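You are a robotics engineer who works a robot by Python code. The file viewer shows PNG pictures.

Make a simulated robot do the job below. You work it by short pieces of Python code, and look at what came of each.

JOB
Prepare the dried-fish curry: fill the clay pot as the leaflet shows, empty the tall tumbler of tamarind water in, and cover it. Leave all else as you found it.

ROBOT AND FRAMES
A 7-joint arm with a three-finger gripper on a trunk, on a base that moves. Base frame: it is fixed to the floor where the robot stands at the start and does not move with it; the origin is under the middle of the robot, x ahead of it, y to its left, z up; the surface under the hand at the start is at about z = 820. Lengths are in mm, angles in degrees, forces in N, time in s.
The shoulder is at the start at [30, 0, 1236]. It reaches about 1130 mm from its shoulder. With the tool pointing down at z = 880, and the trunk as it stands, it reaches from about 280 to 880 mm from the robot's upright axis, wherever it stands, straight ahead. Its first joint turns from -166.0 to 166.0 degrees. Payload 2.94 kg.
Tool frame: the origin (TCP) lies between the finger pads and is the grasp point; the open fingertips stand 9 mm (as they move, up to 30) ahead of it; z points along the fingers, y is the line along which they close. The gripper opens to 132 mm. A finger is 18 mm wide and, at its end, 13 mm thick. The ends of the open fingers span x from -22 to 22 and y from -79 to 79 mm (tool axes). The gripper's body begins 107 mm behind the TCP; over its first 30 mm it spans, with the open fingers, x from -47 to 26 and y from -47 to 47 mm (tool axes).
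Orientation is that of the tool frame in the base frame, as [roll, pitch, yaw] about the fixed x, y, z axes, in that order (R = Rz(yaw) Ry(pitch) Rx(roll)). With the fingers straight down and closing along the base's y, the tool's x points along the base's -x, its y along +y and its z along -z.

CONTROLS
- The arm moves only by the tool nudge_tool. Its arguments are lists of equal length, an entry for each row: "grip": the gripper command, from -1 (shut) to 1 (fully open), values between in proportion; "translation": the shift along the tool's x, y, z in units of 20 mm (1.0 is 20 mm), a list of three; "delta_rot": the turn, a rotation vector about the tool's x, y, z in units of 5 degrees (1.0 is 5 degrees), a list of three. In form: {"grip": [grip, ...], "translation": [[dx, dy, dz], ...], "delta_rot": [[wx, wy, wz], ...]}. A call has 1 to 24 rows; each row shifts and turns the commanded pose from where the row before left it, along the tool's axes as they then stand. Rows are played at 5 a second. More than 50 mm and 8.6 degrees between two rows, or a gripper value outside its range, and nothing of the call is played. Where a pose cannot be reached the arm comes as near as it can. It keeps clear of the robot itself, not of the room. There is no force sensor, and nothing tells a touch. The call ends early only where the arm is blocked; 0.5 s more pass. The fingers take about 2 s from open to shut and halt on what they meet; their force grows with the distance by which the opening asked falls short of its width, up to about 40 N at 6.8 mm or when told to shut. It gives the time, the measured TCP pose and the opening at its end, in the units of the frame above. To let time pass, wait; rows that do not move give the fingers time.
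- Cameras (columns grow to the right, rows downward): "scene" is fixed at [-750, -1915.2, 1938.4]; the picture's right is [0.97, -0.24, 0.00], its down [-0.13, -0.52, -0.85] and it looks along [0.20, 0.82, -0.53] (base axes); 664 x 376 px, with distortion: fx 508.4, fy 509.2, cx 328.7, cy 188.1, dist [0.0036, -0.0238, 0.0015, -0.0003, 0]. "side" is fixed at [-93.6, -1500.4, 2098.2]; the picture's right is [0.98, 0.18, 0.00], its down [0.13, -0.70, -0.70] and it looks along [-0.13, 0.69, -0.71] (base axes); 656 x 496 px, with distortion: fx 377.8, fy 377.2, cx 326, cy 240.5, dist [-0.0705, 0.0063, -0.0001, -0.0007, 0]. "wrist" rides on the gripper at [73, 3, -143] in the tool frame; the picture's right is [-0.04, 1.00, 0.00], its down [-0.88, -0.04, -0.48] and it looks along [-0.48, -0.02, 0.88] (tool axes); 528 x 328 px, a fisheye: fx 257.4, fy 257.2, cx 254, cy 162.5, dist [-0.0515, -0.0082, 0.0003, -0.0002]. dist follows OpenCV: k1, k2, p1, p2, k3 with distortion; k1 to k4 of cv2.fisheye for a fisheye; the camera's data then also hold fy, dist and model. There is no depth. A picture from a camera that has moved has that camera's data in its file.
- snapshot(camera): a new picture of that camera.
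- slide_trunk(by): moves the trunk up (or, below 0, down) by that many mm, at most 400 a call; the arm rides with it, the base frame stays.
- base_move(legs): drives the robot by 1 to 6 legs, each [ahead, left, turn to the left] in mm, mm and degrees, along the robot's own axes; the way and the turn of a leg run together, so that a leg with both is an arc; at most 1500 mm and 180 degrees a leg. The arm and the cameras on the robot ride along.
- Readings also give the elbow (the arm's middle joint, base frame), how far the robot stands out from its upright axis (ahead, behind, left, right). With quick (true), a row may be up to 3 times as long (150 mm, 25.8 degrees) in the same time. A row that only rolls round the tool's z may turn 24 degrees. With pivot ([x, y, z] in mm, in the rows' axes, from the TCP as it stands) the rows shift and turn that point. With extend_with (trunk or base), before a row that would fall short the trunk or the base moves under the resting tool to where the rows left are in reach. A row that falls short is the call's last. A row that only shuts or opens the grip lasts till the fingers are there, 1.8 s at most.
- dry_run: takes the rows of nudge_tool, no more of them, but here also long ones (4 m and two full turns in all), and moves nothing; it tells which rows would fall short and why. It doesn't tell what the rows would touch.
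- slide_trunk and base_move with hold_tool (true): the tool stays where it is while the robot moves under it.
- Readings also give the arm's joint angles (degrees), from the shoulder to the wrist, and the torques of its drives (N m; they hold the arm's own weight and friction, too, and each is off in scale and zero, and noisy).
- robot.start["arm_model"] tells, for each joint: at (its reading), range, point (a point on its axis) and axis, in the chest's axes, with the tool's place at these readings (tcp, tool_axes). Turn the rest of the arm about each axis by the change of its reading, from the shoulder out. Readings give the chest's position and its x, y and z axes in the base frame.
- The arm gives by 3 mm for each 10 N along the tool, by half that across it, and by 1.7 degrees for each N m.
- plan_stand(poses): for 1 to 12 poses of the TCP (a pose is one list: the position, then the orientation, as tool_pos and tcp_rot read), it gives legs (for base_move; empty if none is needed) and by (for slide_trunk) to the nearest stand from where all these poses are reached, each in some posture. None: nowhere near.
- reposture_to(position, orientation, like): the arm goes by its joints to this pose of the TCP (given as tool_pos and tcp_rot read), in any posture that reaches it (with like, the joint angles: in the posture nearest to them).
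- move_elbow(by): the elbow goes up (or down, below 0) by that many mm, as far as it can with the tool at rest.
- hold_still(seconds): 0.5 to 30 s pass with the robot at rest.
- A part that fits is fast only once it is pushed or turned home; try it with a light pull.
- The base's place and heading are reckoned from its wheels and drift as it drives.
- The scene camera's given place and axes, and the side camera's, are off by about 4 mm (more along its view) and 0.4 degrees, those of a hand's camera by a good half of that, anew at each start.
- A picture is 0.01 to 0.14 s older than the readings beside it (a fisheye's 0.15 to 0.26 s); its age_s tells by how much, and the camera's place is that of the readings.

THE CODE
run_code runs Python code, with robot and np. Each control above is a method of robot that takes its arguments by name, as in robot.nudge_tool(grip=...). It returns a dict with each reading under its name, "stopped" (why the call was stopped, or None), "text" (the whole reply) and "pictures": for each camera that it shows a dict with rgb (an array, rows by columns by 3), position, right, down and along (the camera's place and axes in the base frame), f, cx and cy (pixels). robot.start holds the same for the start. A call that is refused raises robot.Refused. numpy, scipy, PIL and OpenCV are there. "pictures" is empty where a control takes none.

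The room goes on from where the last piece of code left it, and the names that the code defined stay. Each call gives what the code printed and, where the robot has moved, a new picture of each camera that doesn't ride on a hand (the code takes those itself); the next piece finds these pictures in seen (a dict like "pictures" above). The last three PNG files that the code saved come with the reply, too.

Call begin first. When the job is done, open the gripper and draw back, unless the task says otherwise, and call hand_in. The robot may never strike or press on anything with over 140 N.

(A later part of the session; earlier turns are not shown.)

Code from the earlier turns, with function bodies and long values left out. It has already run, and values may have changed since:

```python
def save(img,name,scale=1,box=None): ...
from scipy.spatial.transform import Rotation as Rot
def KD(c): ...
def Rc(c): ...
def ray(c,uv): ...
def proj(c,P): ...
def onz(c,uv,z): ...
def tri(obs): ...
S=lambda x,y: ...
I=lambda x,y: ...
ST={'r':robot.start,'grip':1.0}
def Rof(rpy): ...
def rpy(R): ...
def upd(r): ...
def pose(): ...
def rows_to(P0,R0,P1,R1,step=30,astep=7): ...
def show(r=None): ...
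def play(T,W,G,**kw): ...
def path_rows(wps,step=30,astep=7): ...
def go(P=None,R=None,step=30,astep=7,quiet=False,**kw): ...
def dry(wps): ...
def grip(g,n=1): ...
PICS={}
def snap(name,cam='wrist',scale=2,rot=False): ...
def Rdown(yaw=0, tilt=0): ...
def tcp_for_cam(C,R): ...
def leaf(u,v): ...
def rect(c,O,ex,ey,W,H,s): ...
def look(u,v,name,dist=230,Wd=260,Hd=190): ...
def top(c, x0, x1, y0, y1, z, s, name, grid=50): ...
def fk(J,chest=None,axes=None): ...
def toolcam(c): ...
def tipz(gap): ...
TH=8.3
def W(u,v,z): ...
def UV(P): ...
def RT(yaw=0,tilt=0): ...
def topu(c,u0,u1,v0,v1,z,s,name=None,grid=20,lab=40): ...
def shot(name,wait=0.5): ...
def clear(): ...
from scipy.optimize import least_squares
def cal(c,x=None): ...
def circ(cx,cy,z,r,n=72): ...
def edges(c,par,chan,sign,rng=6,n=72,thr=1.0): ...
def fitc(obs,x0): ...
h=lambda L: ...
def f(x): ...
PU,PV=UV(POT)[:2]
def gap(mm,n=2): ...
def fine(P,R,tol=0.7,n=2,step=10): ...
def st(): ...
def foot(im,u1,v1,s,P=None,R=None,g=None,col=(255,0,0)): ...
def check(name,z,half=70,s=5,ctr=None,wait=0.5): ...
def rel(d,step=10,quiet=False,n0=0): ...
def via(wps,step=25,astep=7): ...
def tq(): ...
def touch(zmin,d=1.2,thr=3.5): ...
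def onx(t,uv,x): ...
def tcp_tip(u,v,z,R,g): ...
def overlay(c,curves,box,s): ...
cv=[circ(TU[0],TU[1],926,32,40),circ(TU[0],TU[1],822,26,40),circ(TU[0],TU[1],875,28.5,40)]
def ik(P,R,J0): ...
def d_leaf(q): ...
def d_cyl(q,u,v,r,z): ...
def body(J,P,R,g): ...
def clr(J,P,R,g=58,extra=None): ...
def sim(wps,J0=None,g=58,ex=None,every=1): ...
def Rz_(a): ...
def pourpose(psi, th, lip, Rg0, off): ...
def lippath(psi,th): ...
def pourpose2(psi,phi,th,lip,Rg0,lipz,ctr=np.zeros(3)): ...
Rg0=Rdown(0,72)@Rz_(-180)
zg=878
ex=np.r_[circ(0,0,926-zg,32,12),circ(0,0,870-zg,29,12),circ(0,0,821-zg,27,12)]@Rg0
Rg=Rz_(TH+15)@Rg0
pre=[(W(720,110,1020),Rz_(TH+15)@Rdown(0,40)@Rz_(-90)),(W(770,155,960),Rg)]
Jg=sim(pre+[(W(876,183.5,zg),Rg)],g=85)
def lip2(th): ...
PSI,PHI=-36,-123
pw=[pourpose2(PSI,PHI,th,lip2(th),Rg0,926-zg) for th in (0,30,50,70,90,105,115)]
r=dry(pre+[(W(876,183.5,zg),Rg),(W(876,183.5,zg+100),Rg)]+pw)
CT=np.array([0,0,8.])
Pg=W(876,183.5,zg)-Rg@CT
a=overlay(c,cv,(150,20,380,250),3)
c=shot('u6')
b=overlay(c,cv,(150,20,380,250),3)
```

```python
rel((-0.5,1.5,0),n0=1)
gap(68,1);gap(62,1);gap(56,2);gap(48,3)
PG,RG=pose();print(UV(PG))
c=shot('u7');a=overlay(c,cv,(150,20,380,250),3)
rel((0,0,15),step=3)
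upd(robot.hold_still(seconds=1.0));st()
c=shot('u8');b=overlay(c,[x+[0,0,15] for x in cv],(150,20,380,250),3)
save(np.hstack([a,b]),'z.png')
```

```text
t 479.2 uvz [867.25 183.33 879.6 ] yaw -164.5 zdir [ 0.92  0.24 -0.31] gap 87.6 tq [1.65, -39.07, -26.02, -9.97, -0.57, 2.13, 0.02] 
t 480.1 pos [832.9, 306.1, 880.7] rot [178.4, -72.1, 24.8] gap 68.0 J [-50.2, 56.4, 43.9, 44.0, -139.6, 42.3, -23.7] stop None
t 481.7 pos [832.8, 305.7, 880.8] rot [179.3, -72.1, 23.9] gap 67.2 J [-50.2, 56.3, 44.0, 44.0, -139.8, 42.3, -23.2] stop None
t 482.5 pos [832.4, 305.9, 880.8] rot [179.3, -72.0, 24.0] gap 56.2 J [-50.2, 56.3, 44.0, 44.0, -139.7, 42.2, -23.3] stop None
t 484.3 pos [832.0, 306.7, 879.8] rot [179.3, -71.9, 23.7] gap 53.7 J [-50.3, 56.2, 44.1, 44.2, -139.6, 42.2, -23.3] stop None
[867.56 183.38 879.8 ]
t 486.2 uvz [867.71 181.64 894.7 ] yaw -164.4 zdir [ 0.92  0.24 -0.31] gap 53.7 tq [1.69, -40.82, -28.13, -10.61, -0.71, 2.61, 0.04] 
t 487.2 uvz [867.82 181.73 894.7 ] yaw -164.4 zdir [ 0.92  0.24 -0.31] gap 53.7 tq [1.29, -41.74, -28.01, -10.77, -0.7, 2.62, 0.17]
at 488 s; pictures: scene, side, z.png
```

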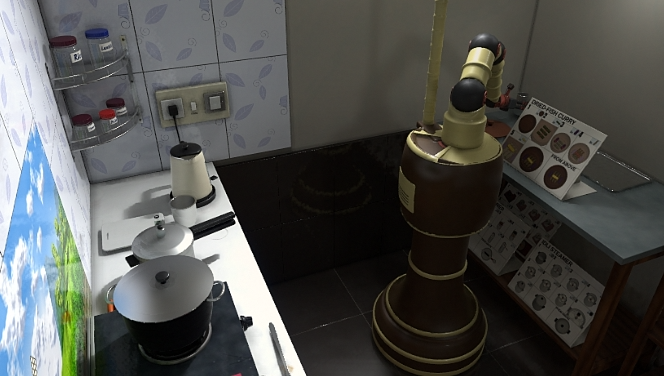

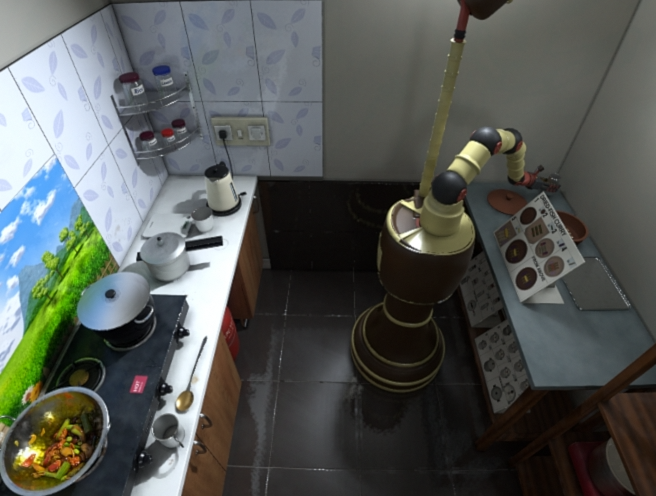

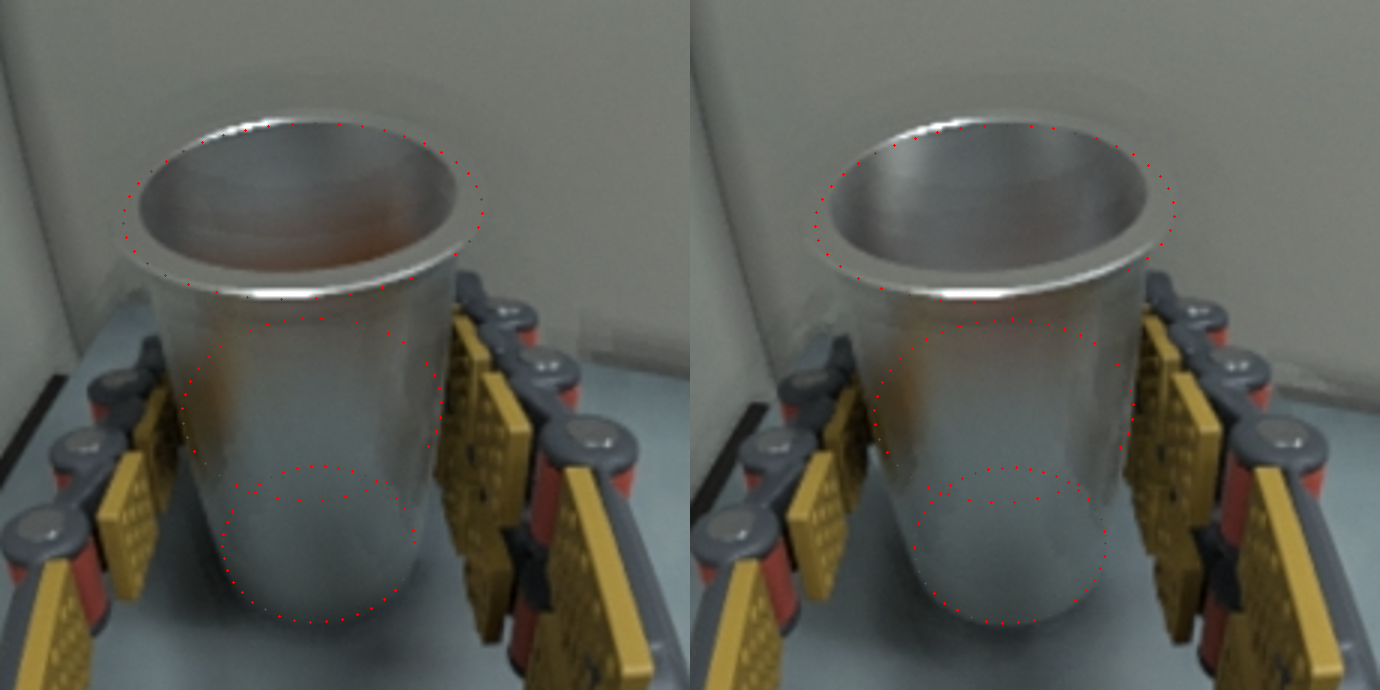

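```python
def pp(th): return pourpose2(PSI,PHI,th,lip2(th),Rg0,926-zg,CT)
via([(PG+W(-8,-8,105),Rg)],step=8)
via([pp(0)],step=9,astep=2.2)
fine(*pp(0),n=1);show()
J=np.array(ST['r']['joint angles']);sim([pp(t) for t in (30,50,70,90,105,115)],None,ex=ex+CT)
dry([pp(t) for t in (30,50,70,90,105,115)])
c=shot('u9');save(c['rgb'],'u9.png',2)
```

```text
t 490.6 uvz [858.93 176.15 987.3 ] yaw -164.6 zdir [ 0.92  0.24 -0.3 ] gap 53.7 tq [1.27, -39.19, -29.27, -11.44, -0.85, 2.71, 0.14] 
t 497.2 uvz [855.45 -67.29 983.3 ] yaw 145.1 zdir [ 0.78 -0.55 -0.31] gap 53.7 tq [0.65, -38.07, -27.17, -9.86, -1.53, 2.37, 0.17] 
t 497.7 uvz [854.02 -68.1  984.  ] yaw 142.4 zdir [ 0.77 -0.57 -0.31] gap 53.7 tq [0.98, -37.9, -27.88, -9.98, -1.59, 2.26, 0.13] 
t 497.7 pos [854.9, 55.9, 984.0] rot [-178.9, -72.1, -29.3] gap 53.7 J [-46.6, 45.1, 39.8, 57.4, -90.9, 66.7, -39.2] stop None
[861. -58. 985.] [ -45.   40.   48.   56. -102.   61.   -5.] e0.0 {'leaf': 116, 'pot': 19, 'lid': 134, 'table': 98, 'back': 62, 'side': 160}
[862. -56. 978.] [ -45.   38.   55.   53. -111.   61.   20.] e0.0 {'leaf': 93, 'pot': 24, 'lid': 117, 'table': 97, 'back': 54, 'side': 189}
[861. -58. 975.] [ -44.   37.   61.   50. -119.   63.   44.] e0.0 {'leaf': 82, 'pot': 20, 'lid': 103, 'table': 99, 'back': 51, 'side': 207}
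[856. -65. 976.] [ -43.   36.   67.   47. -125.   68.   66.] e0.0 {'leaf': 68, 'pot': 22, 'lid': 96, 'table': 101, 'back': 52, 'side': 224}
[850. -73. 986.] [ -43.   36.   70.   44. -127.   73.   82.] e0.0 {'leaf': 60, 'pot': 27, 'lid': 90, 'table': 100, 'back': 57, 'side': 235}
[845. -80. 991.] [ -43.   36.   72.   42. -128.   76.   92.] e0.0 {'leaf': 55, 'pot': 23, 'lid': 80, 'table': 91, 'back': 67, 'side': 243}
every row is in reach
at 498 s; pictures: scene, side, u9.png
```

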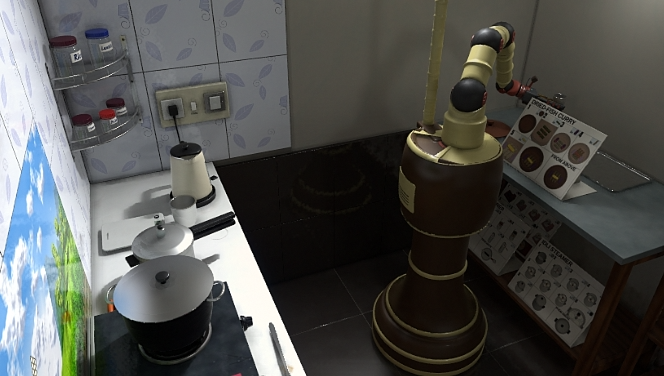

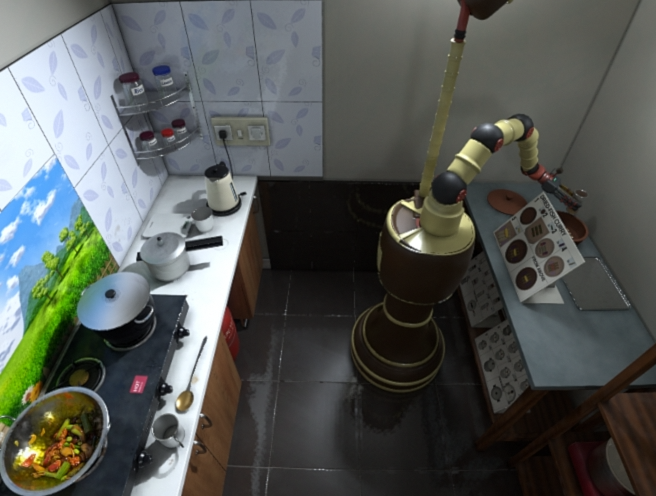

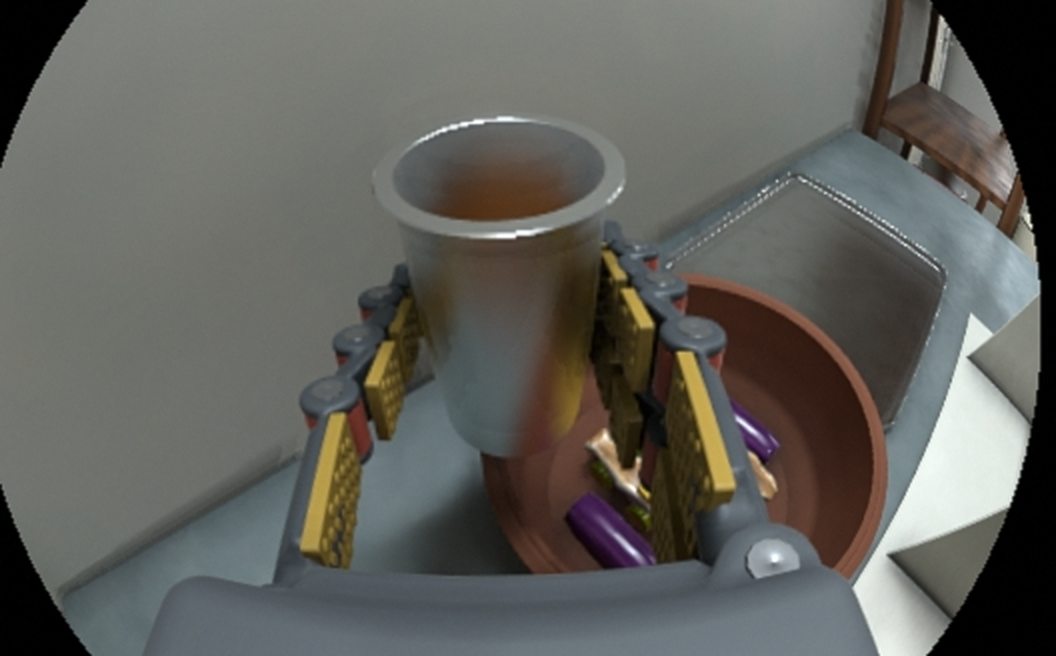

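```python
def tilt(t0,t1,d):
    ths=np.linspace(t0,t1,int(np.ceil(abs(t1-t0)/d))+1)[1:]
    T,Wr=path_rows([pp(t) for t in ths],40,8)
    r=play(T,Wr,[ST['grip']]*len(T))
    P,R=pose();R0=Rz_(TH+PSI)@Rg0;up=R@R0.T@[0,0,1.];hd=up*[1,1,0];hd/=max(np.linalg.norm(hd),1e-6)
    rad=hd-up*(hd@up) if up[2]>0.2 else -(np.array([0,0,1.])-up*up[2]);rad/=np.linalg.norm(rad)
    lip=P+R@CT+up*(926-zg)+32*rad
    print('t',r['t'],'tilt %.1f'%np.degrees(np.arccos(up[2])),'lip-pot',UV(lip)-[PU,PV,0],'gap',r['finger_gap'],'J',r['joint angles'],r['stopped'] or '')
    return r
ims=[]
r=tilt(0,48,2.5);ims.append(shot('v0',0)['rgb'])
if not r['stopped']:
    r=tilt(48,60,1.0);ims.append(shot('v1',0)['rgb'])
save(np.vstack(ims),'z.png',2)
```

```text
t 502.5 tilt 47.6 lip-pot [ 32.75  40.57 983.92] gap 53.7 J [-44.9, 36.9, 54.2, 55.1, -109.4, 60.6, 17.2] 
t 505.5 tilt 60.2 lip-pot [ 31.15  42.67 970.46] gap 53.7 J [-44.7, 36.0, 58.1, 53.2, -114.4, 62.2, 32.5]
at 506 s; pictures: scene, side, z.png
```

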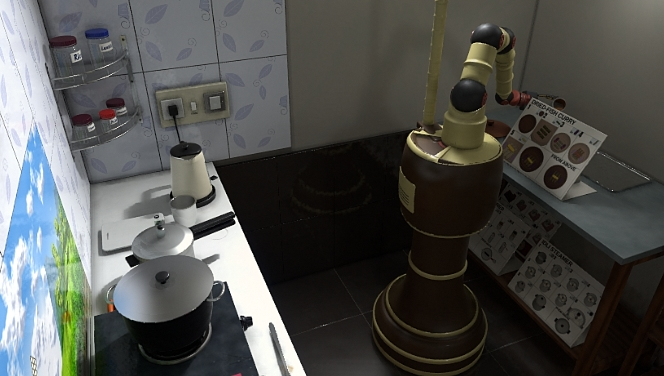

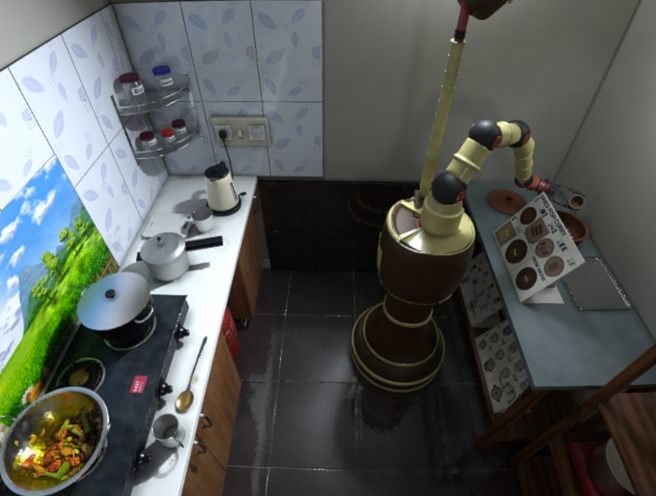

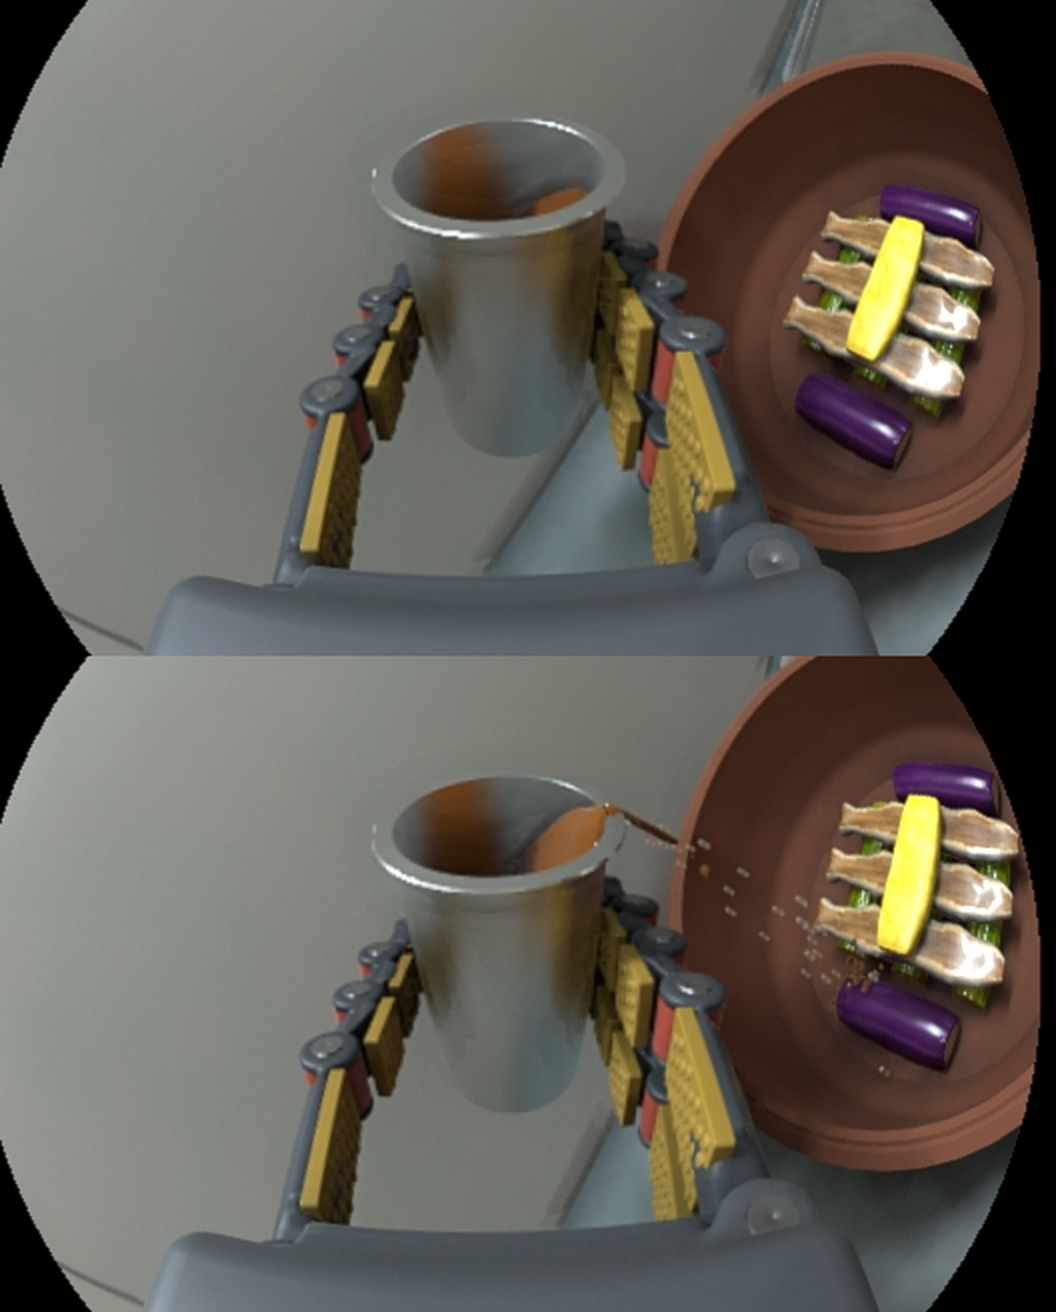

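```python
ims=[]
for a,b,d in [(60,72,0.7),(72,84,0.7),(84,98,0.9),(98,115,1.5)]:
    r=tilt(a,b,d);ims.append(shot('v%d'%b,0)['rgb'])
    if r['stopped']: break
upd(robot.hold_still(seconds=4))
c=shot('v5',0);save(c['rgb'],'v5.png',2)
while len(ims)<4: ims.append(ims[-1])
save(np.vstack([np.hstack(ims[:2]),np.hstack(ims[2:])]),'z.png',1.5)
```

```text
t 513.0 tilt 72.0 lip-pot [ 30.13  42.56 959.66] gap 53.7 J [-44.2, 35.8, 61.6, 51.0, -119.4, 64.4, 46.6] 
t 517.4 tilt 84.0 lip-pot [ 30.65  40.9  949.07] gap 53.7 J [-43.8, 35.7, 64.8, 48.9, -123.0, 67.1, 60.0] 
t 521.2 tilt 97.9 lip-pot [ 30.75  42.63 942.16] gap 53.7 J [-43.4, 35.9, 68.1, 46.3, -126.2, 71.5, 75.1] 
t 524.3 tilt 115.2 lip-pot [ 31.13  42.25 941.31] gap 53.7 J [-43.1, 35.7, 71.7, 43.5, -128.1, 76.6, 92.4]
at 528 s; pictures: scene, side, v5.png, z.png
```

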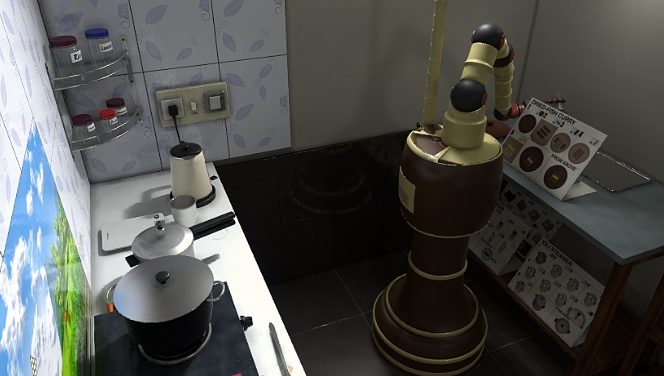

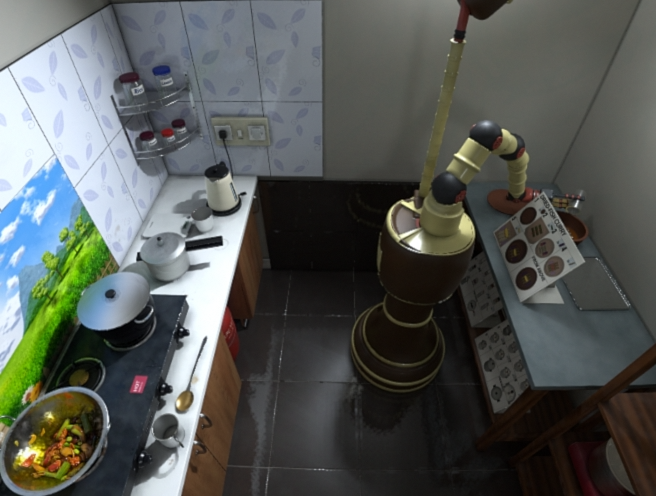

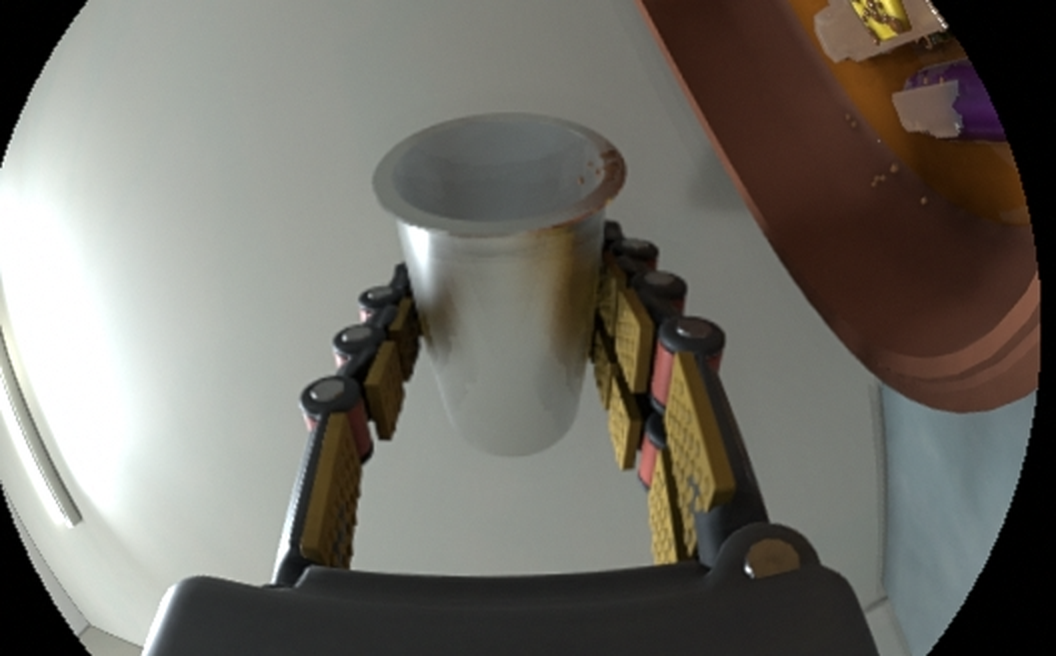

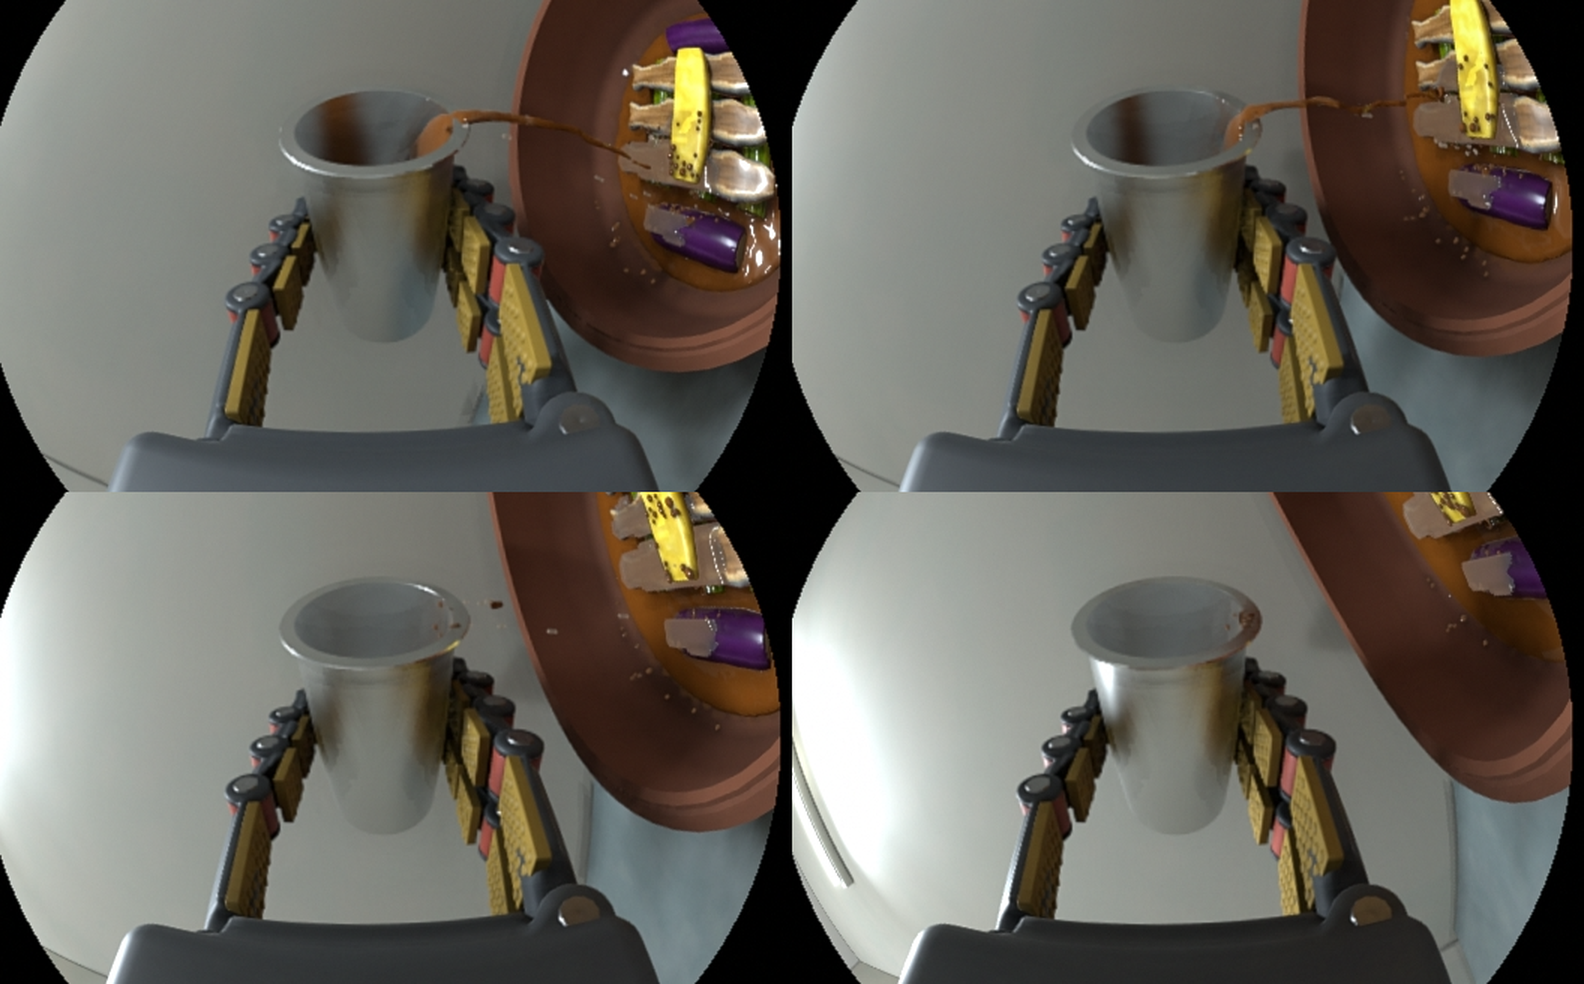

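```python
upd(robot.hold_still(seconds=4))
r=tilt(115,45,3);c=shot('v6',0)
r=tilt(45,0,3);upd(robot.hold_still(seconds=1.5))
via([(PG+W(-8,-8,105),Rg)],step=14,astep=3)
go(PG+[0,0,25],RG,step=10,quiet=True);fine(PG+[0,0,12],RG)
c2=shot('v7')
save(np.vstack([c['rgb'],c2['rgb']]),'z.png',2)
```

```text
t 537.6 tilt 45.4 lip-pot [ 32.11  42.23 989.95] gap 53.7 J [-45.1, 37.3, 52.9, 56.0, -108.8, 60.9, 14.7] 
t 541.2 tilt 0.5 lip-pot [  77.16   97.91 1027.85] gap 53.7 J [-46.5, 45.5, 38.8, 58.4, -91.0, 66.5, -39.6] 
t 547.0 uvz [859.18 176.52 985.  ] yaw -165.0 zdir [ 0.92  0.24 -0.31] gap 53.7 tq [1.51, -37.54, -27.79, -10.21, -0.68, 2.13, 0.14] 
t 551.1 uvz [867.02 183.87 892.7 ] yaw -163.8 zdir [ 0.92  0.24 -0.31] gap 53.7 tq [1.6, -39.68, -26.17, -9.5, -0.7, 2.39, 0.13]
at 552 s; pictures: scene, side, z.png
```

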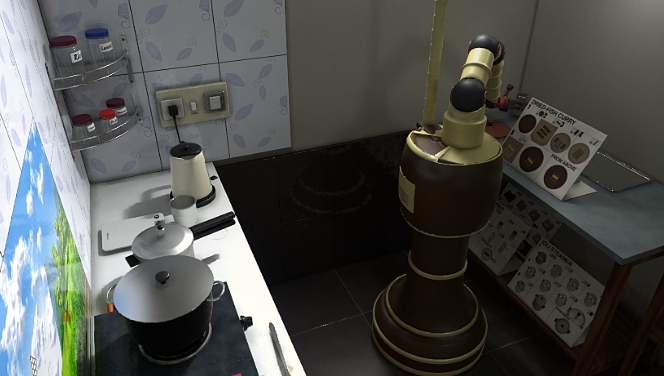

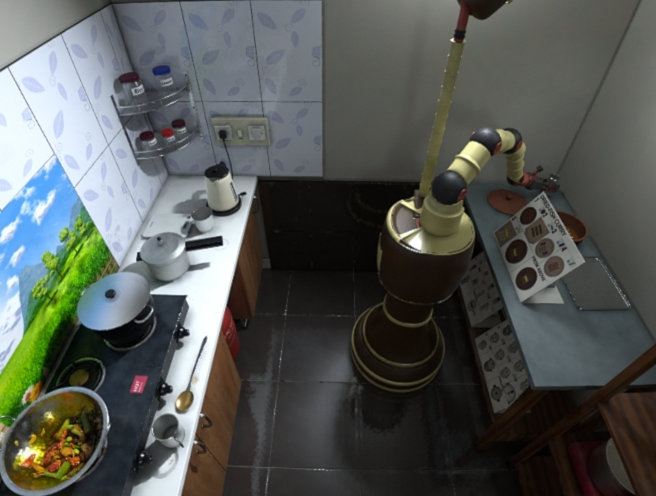

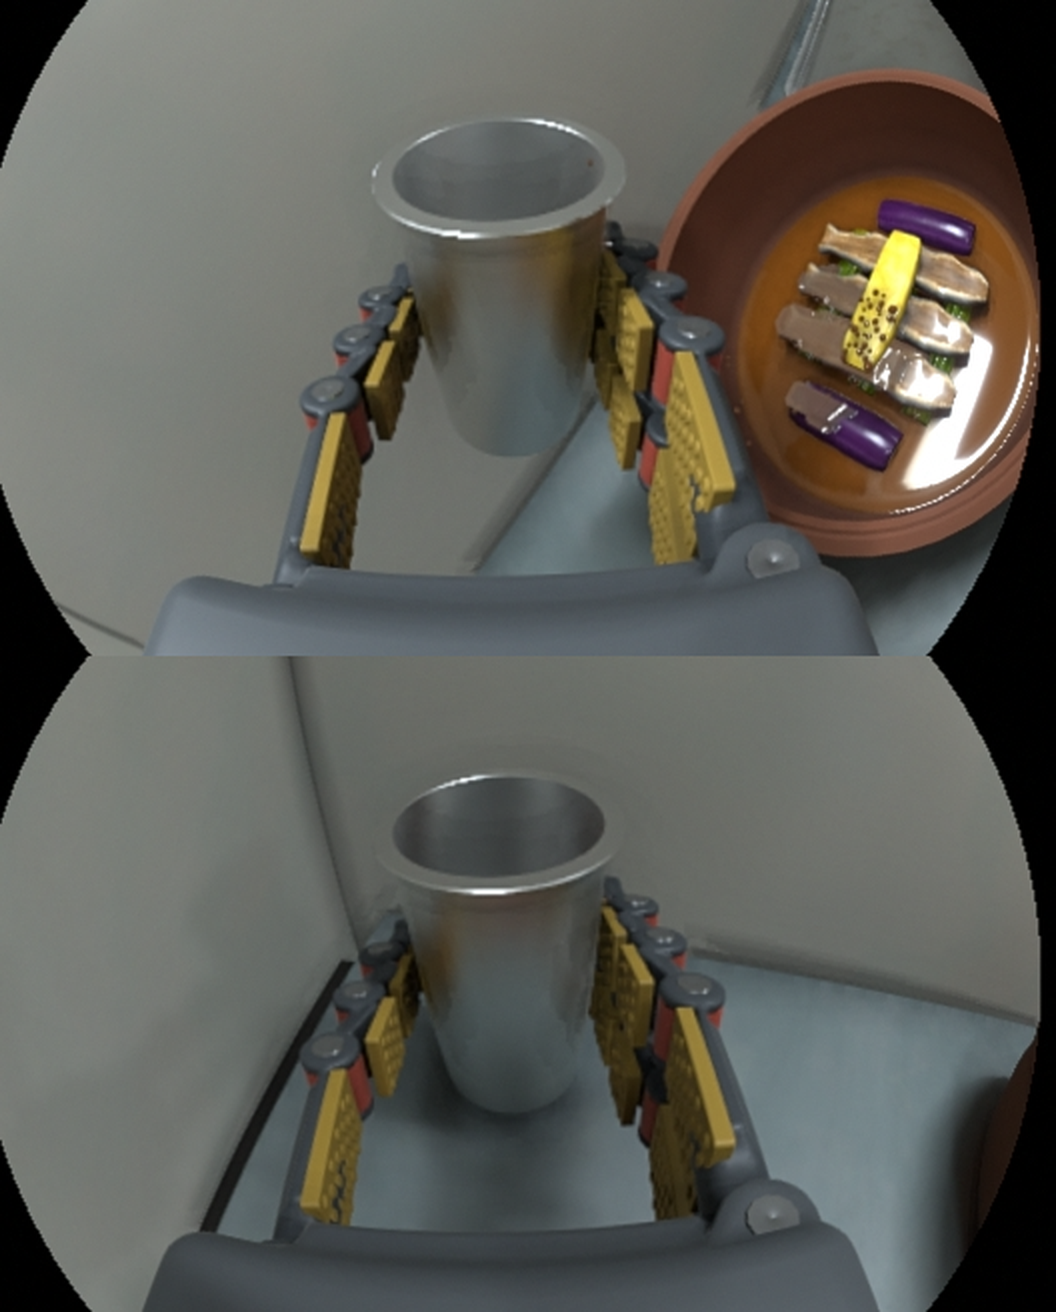

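```python
rel((0,0,-7),step=3)
touch(877,d=1.2,thr=2.5)
rel((0,0,1.0),quiet=True)
gap(64,2);gap(88,2)
P,R=pose()
via([(P-R[:,2]*70,R)],step=8)
c=shot('v8');a=overlay(c,cv,(150,20,380,250),3)
via([pre[1],pre[0],(W(720,110,1050),RT(15,10))],step=20,astep=6);show()
wp=[(W(835,120,1040),RT(35,15))];sim(wp,g=88)
save(a,'z.png')
```

```text
t 552.7 uvz [866.77 184.21 885.7 ] yaw -163.8 zdir [ 0.92  0.24 -0.31] gap 53.7 tq [2.0, -40.05, -26.36, -10.22, -0.7, 2.32, 0.22] 
  z 884.3 tq -65.8;  z 884.2 tq -67.4;  z 882.7 tq -67.4;  z 882.8 tq -66.8;  z 880.6 tq -66.0;  z 879.7 tq -66.2;  z 879.6 tq -62.6; touch
t 556.3 uvz [867.94 183.93 879.6 ] yaw -163.9 zdir [ 0.92  0.24 -0.31] gap 53.7 tq [0.39, -38.19, -24.45, -9.56, -0.62, 1.65, 0.15] 
t 557.9 pos [830.1, 306.8, 878.9] rot [178.4, -72.0, 24.6] gap 63.9 J [-50.5, 57.1, 42.1, 45.7, -139.4, 42.8, -23.4] stop None
t 559.1 pos [831.3, 307.6, 879.5] rot [178.4, -71.9, 24.7] gap 87.9 J [-50.5, 57.1, 42.0, 45.7, -139.4, 42.7, -23.6] stop None
t 561.5 uvz [802.95 167.24 900.1 ] yaw -163.7 zdir [ 0.92  0.24 -0.31] gap 87.9 tq [1.48, -35.77, -24.5, -9.16, -0.49, 2.17, 0.06] 
t 570.0 uvz [ 719.53  110.79 1049.9 ] yaw 14.4 zdir [ 0.17  0.05 -0.98] gap 87.9 tq [1.07, -35.96, -25.96, -10.73, 0.09, -0.44, 0.17] 
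t 570.0 pos [696.0, 213.5, 1049.9] rot [179.8, 10.1, -157.3] gap 87.9 J [-46.2, 34.4, 20.2, 69.5, -5.2, 46.2, 26.8] stop None
[ 835.  120. 1040.] [-40.  50.  14.  53.   1.  49.  -4.] e0.0 {'leaf': 210, 'pot': 155, 'lid': 181, 'table': 185, 'back': 90, 'side': 104}
at 570 s; pictures: scene, side, z.png
```

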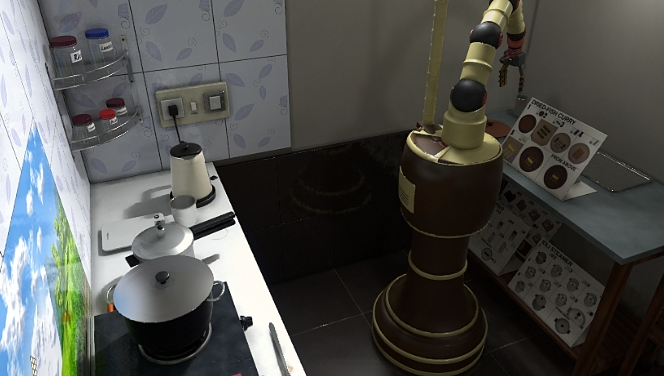

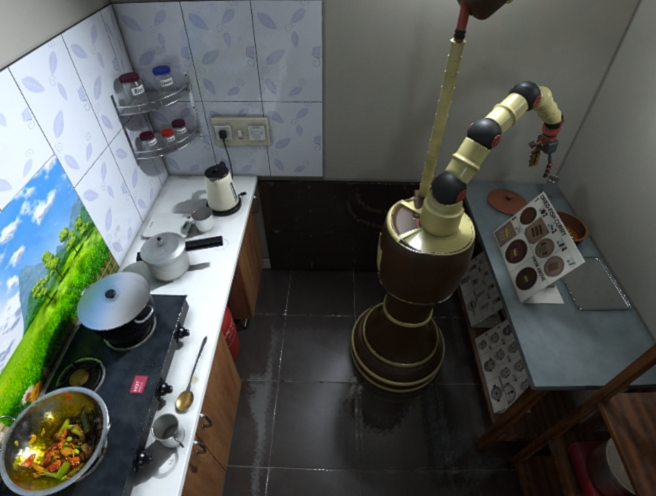

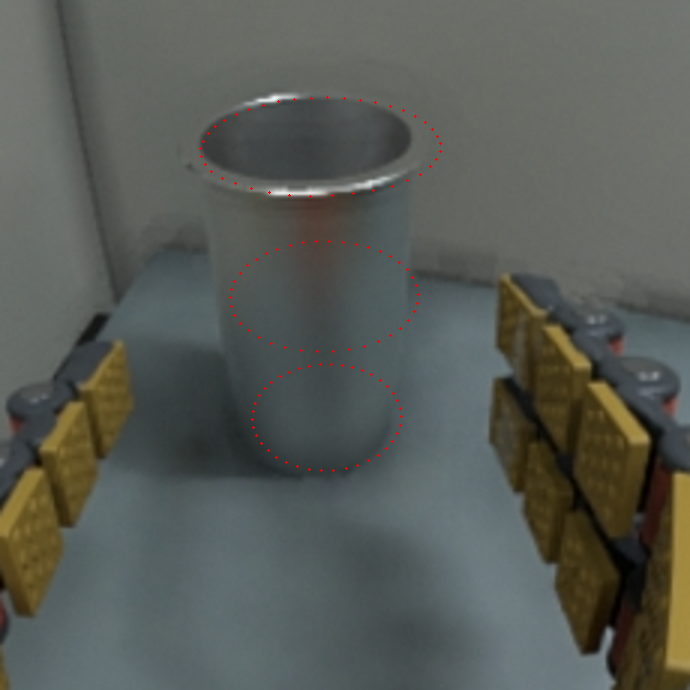

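```python
gap(132,1)
wp=[(W(860,150,1090),RT(35,12))];sim(wp,g=132);r=dry(wp)
if 'every' in r['text']: via(wp)
c=shot('x1');save(c['rgb'],'x1.png',2)
via([(W(820,-120,1030),RT(0,0))])
c=shot('x2');save(c['rgb'],'x2.png',2)
topu(cal(c),PU-120,PU+120,PV-120,PV+200,848,3.5,'x3',grid=0);
```

```text
t 571.4 pos [695.5, 213.6, 1049.9] rot [179.7, 9.9, -157.3] gap 131.9 J [-46.2, 34.5, 20.2, 69.4, -5.2, 46.5, 26.7] stop None
[ 860.  150. 1090.] [-41.  61.   4.  37.   1.  66.  -2.] e0.0 {'leaf': 232, 'pot': 161, 'lid': 200, 'table': 209, 'back': 54, 'side': 57}
every row is in reach
t 573.6 uvz [ 860.52  149.65 1092.  ] yaw 35.3 zdir [ 0.17  0.12 -0.98] gap 131.9 tq [1.0, -42.91, -29.23, -12.56, 0.17, -0.48, 0.32] 
t 577.1 uvz [ 818.6  -121.75 1027.7 ] yaw 0.0 zdir [ 0.  0. -1.] gap 131.9 tq [2.1, -36.53, -26.65, -10.36, 0.04, -0.12, 0.26]
at 578 s; pictures: scene, side, x1.png, x2.png, x3.png
```

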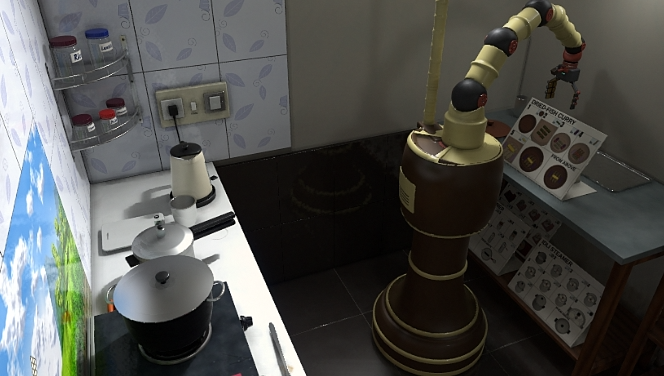

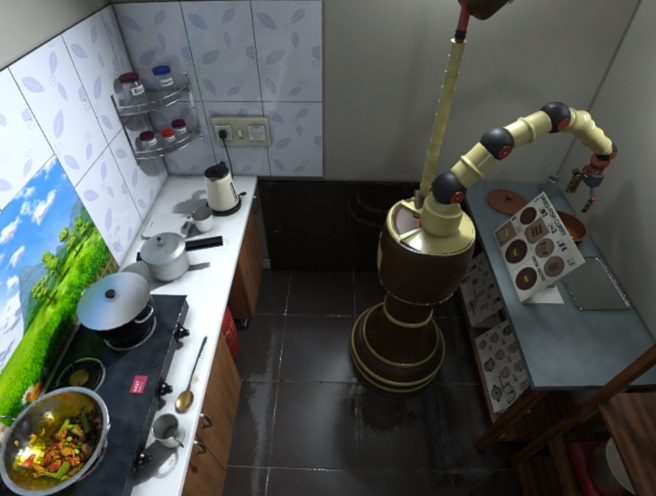

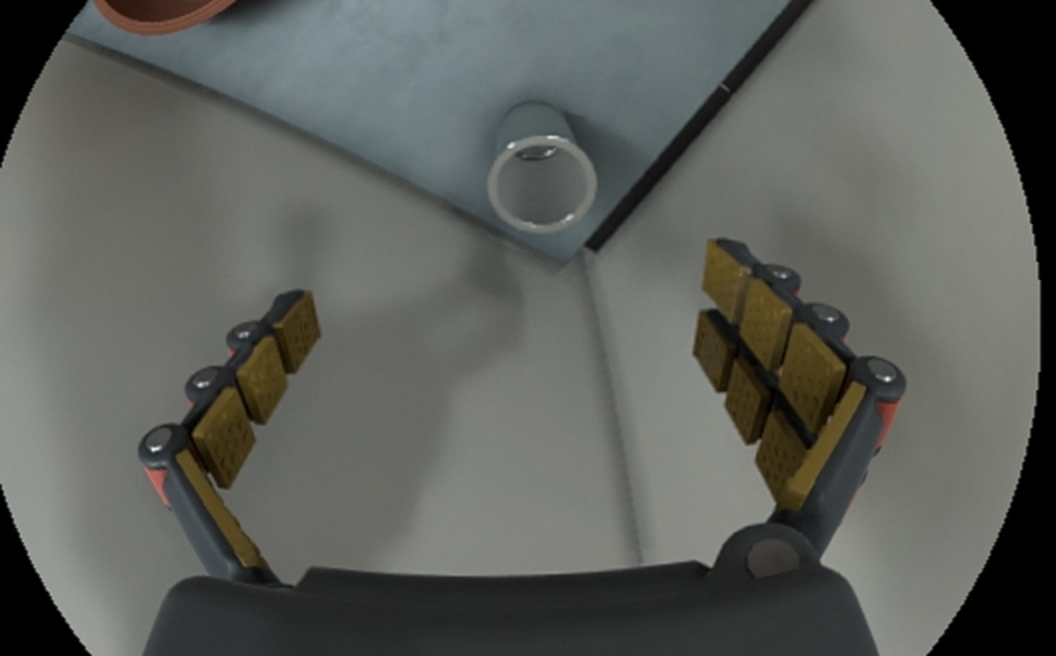

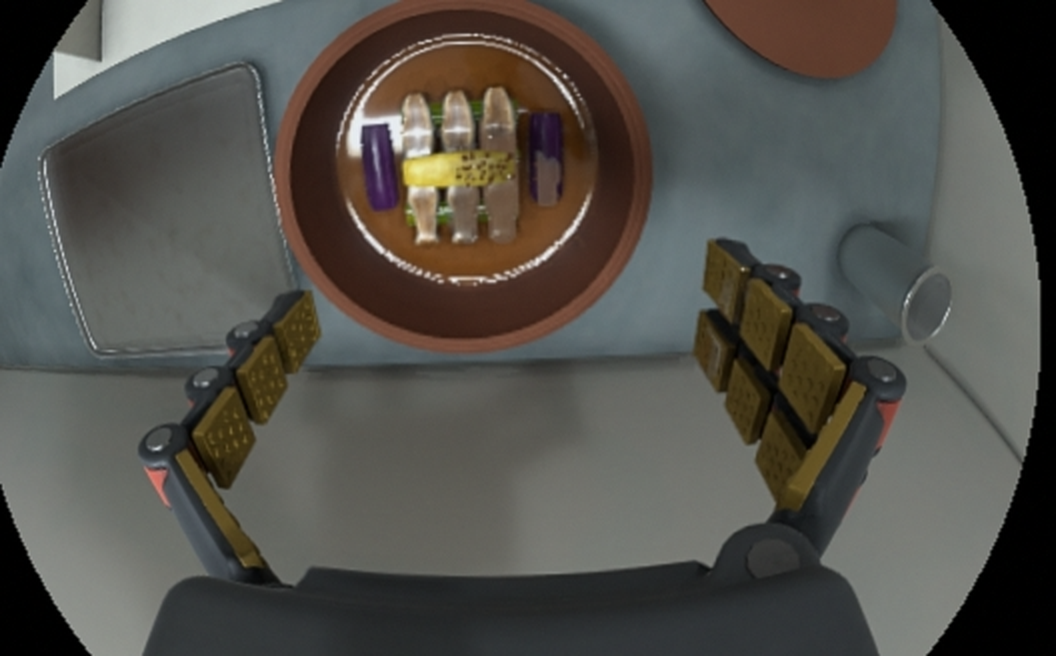

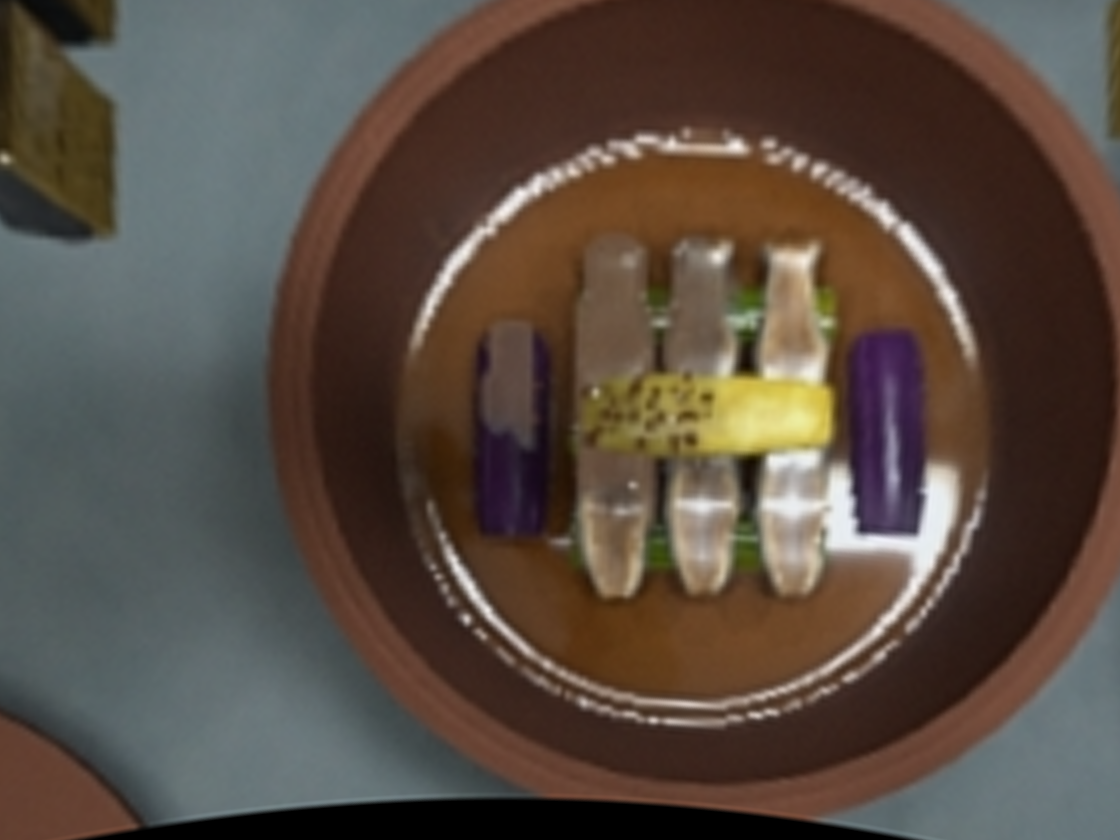

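```python
c=PICS['x2'];a=c['rgb'].astype(float)
e=edges(c,[819.7,-31,898.4,107.7],a[...,0]-a[...,2],-1,thr=5)
s=least_squares(lambda x:np.hypot(*(onz(cal(c),e,898.4)[:,:2]-x[:2]).T)-x[2],[820,-31,107],loss='soft_l1',f_scale=.5);print('pot now',s.x)
wp=[(W(740,60,1030),RT(10,0)),(W(624,103,940),RT(35,0))];sim(wp,g=132);via(wp)
c=shot('y1');save(c['rgb'],'y1.png',2)
wp=[(W(624,103,940),RT(-60,0))];sim(wp,g=132);via(wp)
c=shot('y2');save(c['rgb'],'y2.png',2)
wp=[(W(600,90,950),RT(20,0)),(W(560,70,920),RT(30,30))];sim(wp,g=132);via(wp)
c=shot('y3');save(c['rgb'],'y3.png',2)
```

```text
pot now [818.96 -29.46 107.61]
[ 740.   60. 1030.] [-41.  42.  17.  63.   0.  58.  22.] e0.0 {'leaf': 126, 'pot': 97, 'lid': 154, 'table': 176, 'back': 118, 'side': 141}
[624. 103. 940.] [-49.  37.  26.  74.   0.  43.   6.] e0.0 {'leaf': 161, 'pot': 91, 'lid': 69, 'table': 88, 'back': 209, 'side': 106}
t 581.8 uvz [625.23 106.56 939.6 ] yaw 34.8 zdir [-0. -0. -1.] gap 131.9 tq [1.24, -34.63, -25.64, -9.28, 0.04, -0.1, 0.23] 
[624. 103. 940.] [-49.  37.  26.  73.   0.  43. 101.] e0.0 {'leaf': 156, 'pot': 121, 'lid': 68, 'table': 87, 'back': 264, 'side': 96}
t 586.0 uvz [625.74 103.15 939.4 ] yaw -60.0 zdir [ 0.  0. -1.] gap 131.9 tq [1.39, -33.76, -25.4, -9.49, 0.23, -0.22, 0.2] 
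[600.  90. 950.] [-49.  32.  28.  78.   0.  42.  21.] e0.0 {'leaf': 143, 'pot': 130, 'lid': 67, 'table': 88, 'back': 273, 'side': 106}
[560.  70. 920.] [-54. -10.  88.  65. -47.  10.  61.] e0.0 {'leaf': 114, 'pot': 131, 'lid': 53, 'table': 64, 'back': 341, 'side': 119}
t 591.1 uvz [557.4   69.67 919.9 ] yaw 29.9 zdir [ 0.43  0.25 -0.87] gap 131.9 tq [0.77, -21.21, -24.74, -7.35, -0.08, -0.37, 0.39]
at 592 s; pictures: scene, side, y1.png, y2.png, y3.png
```

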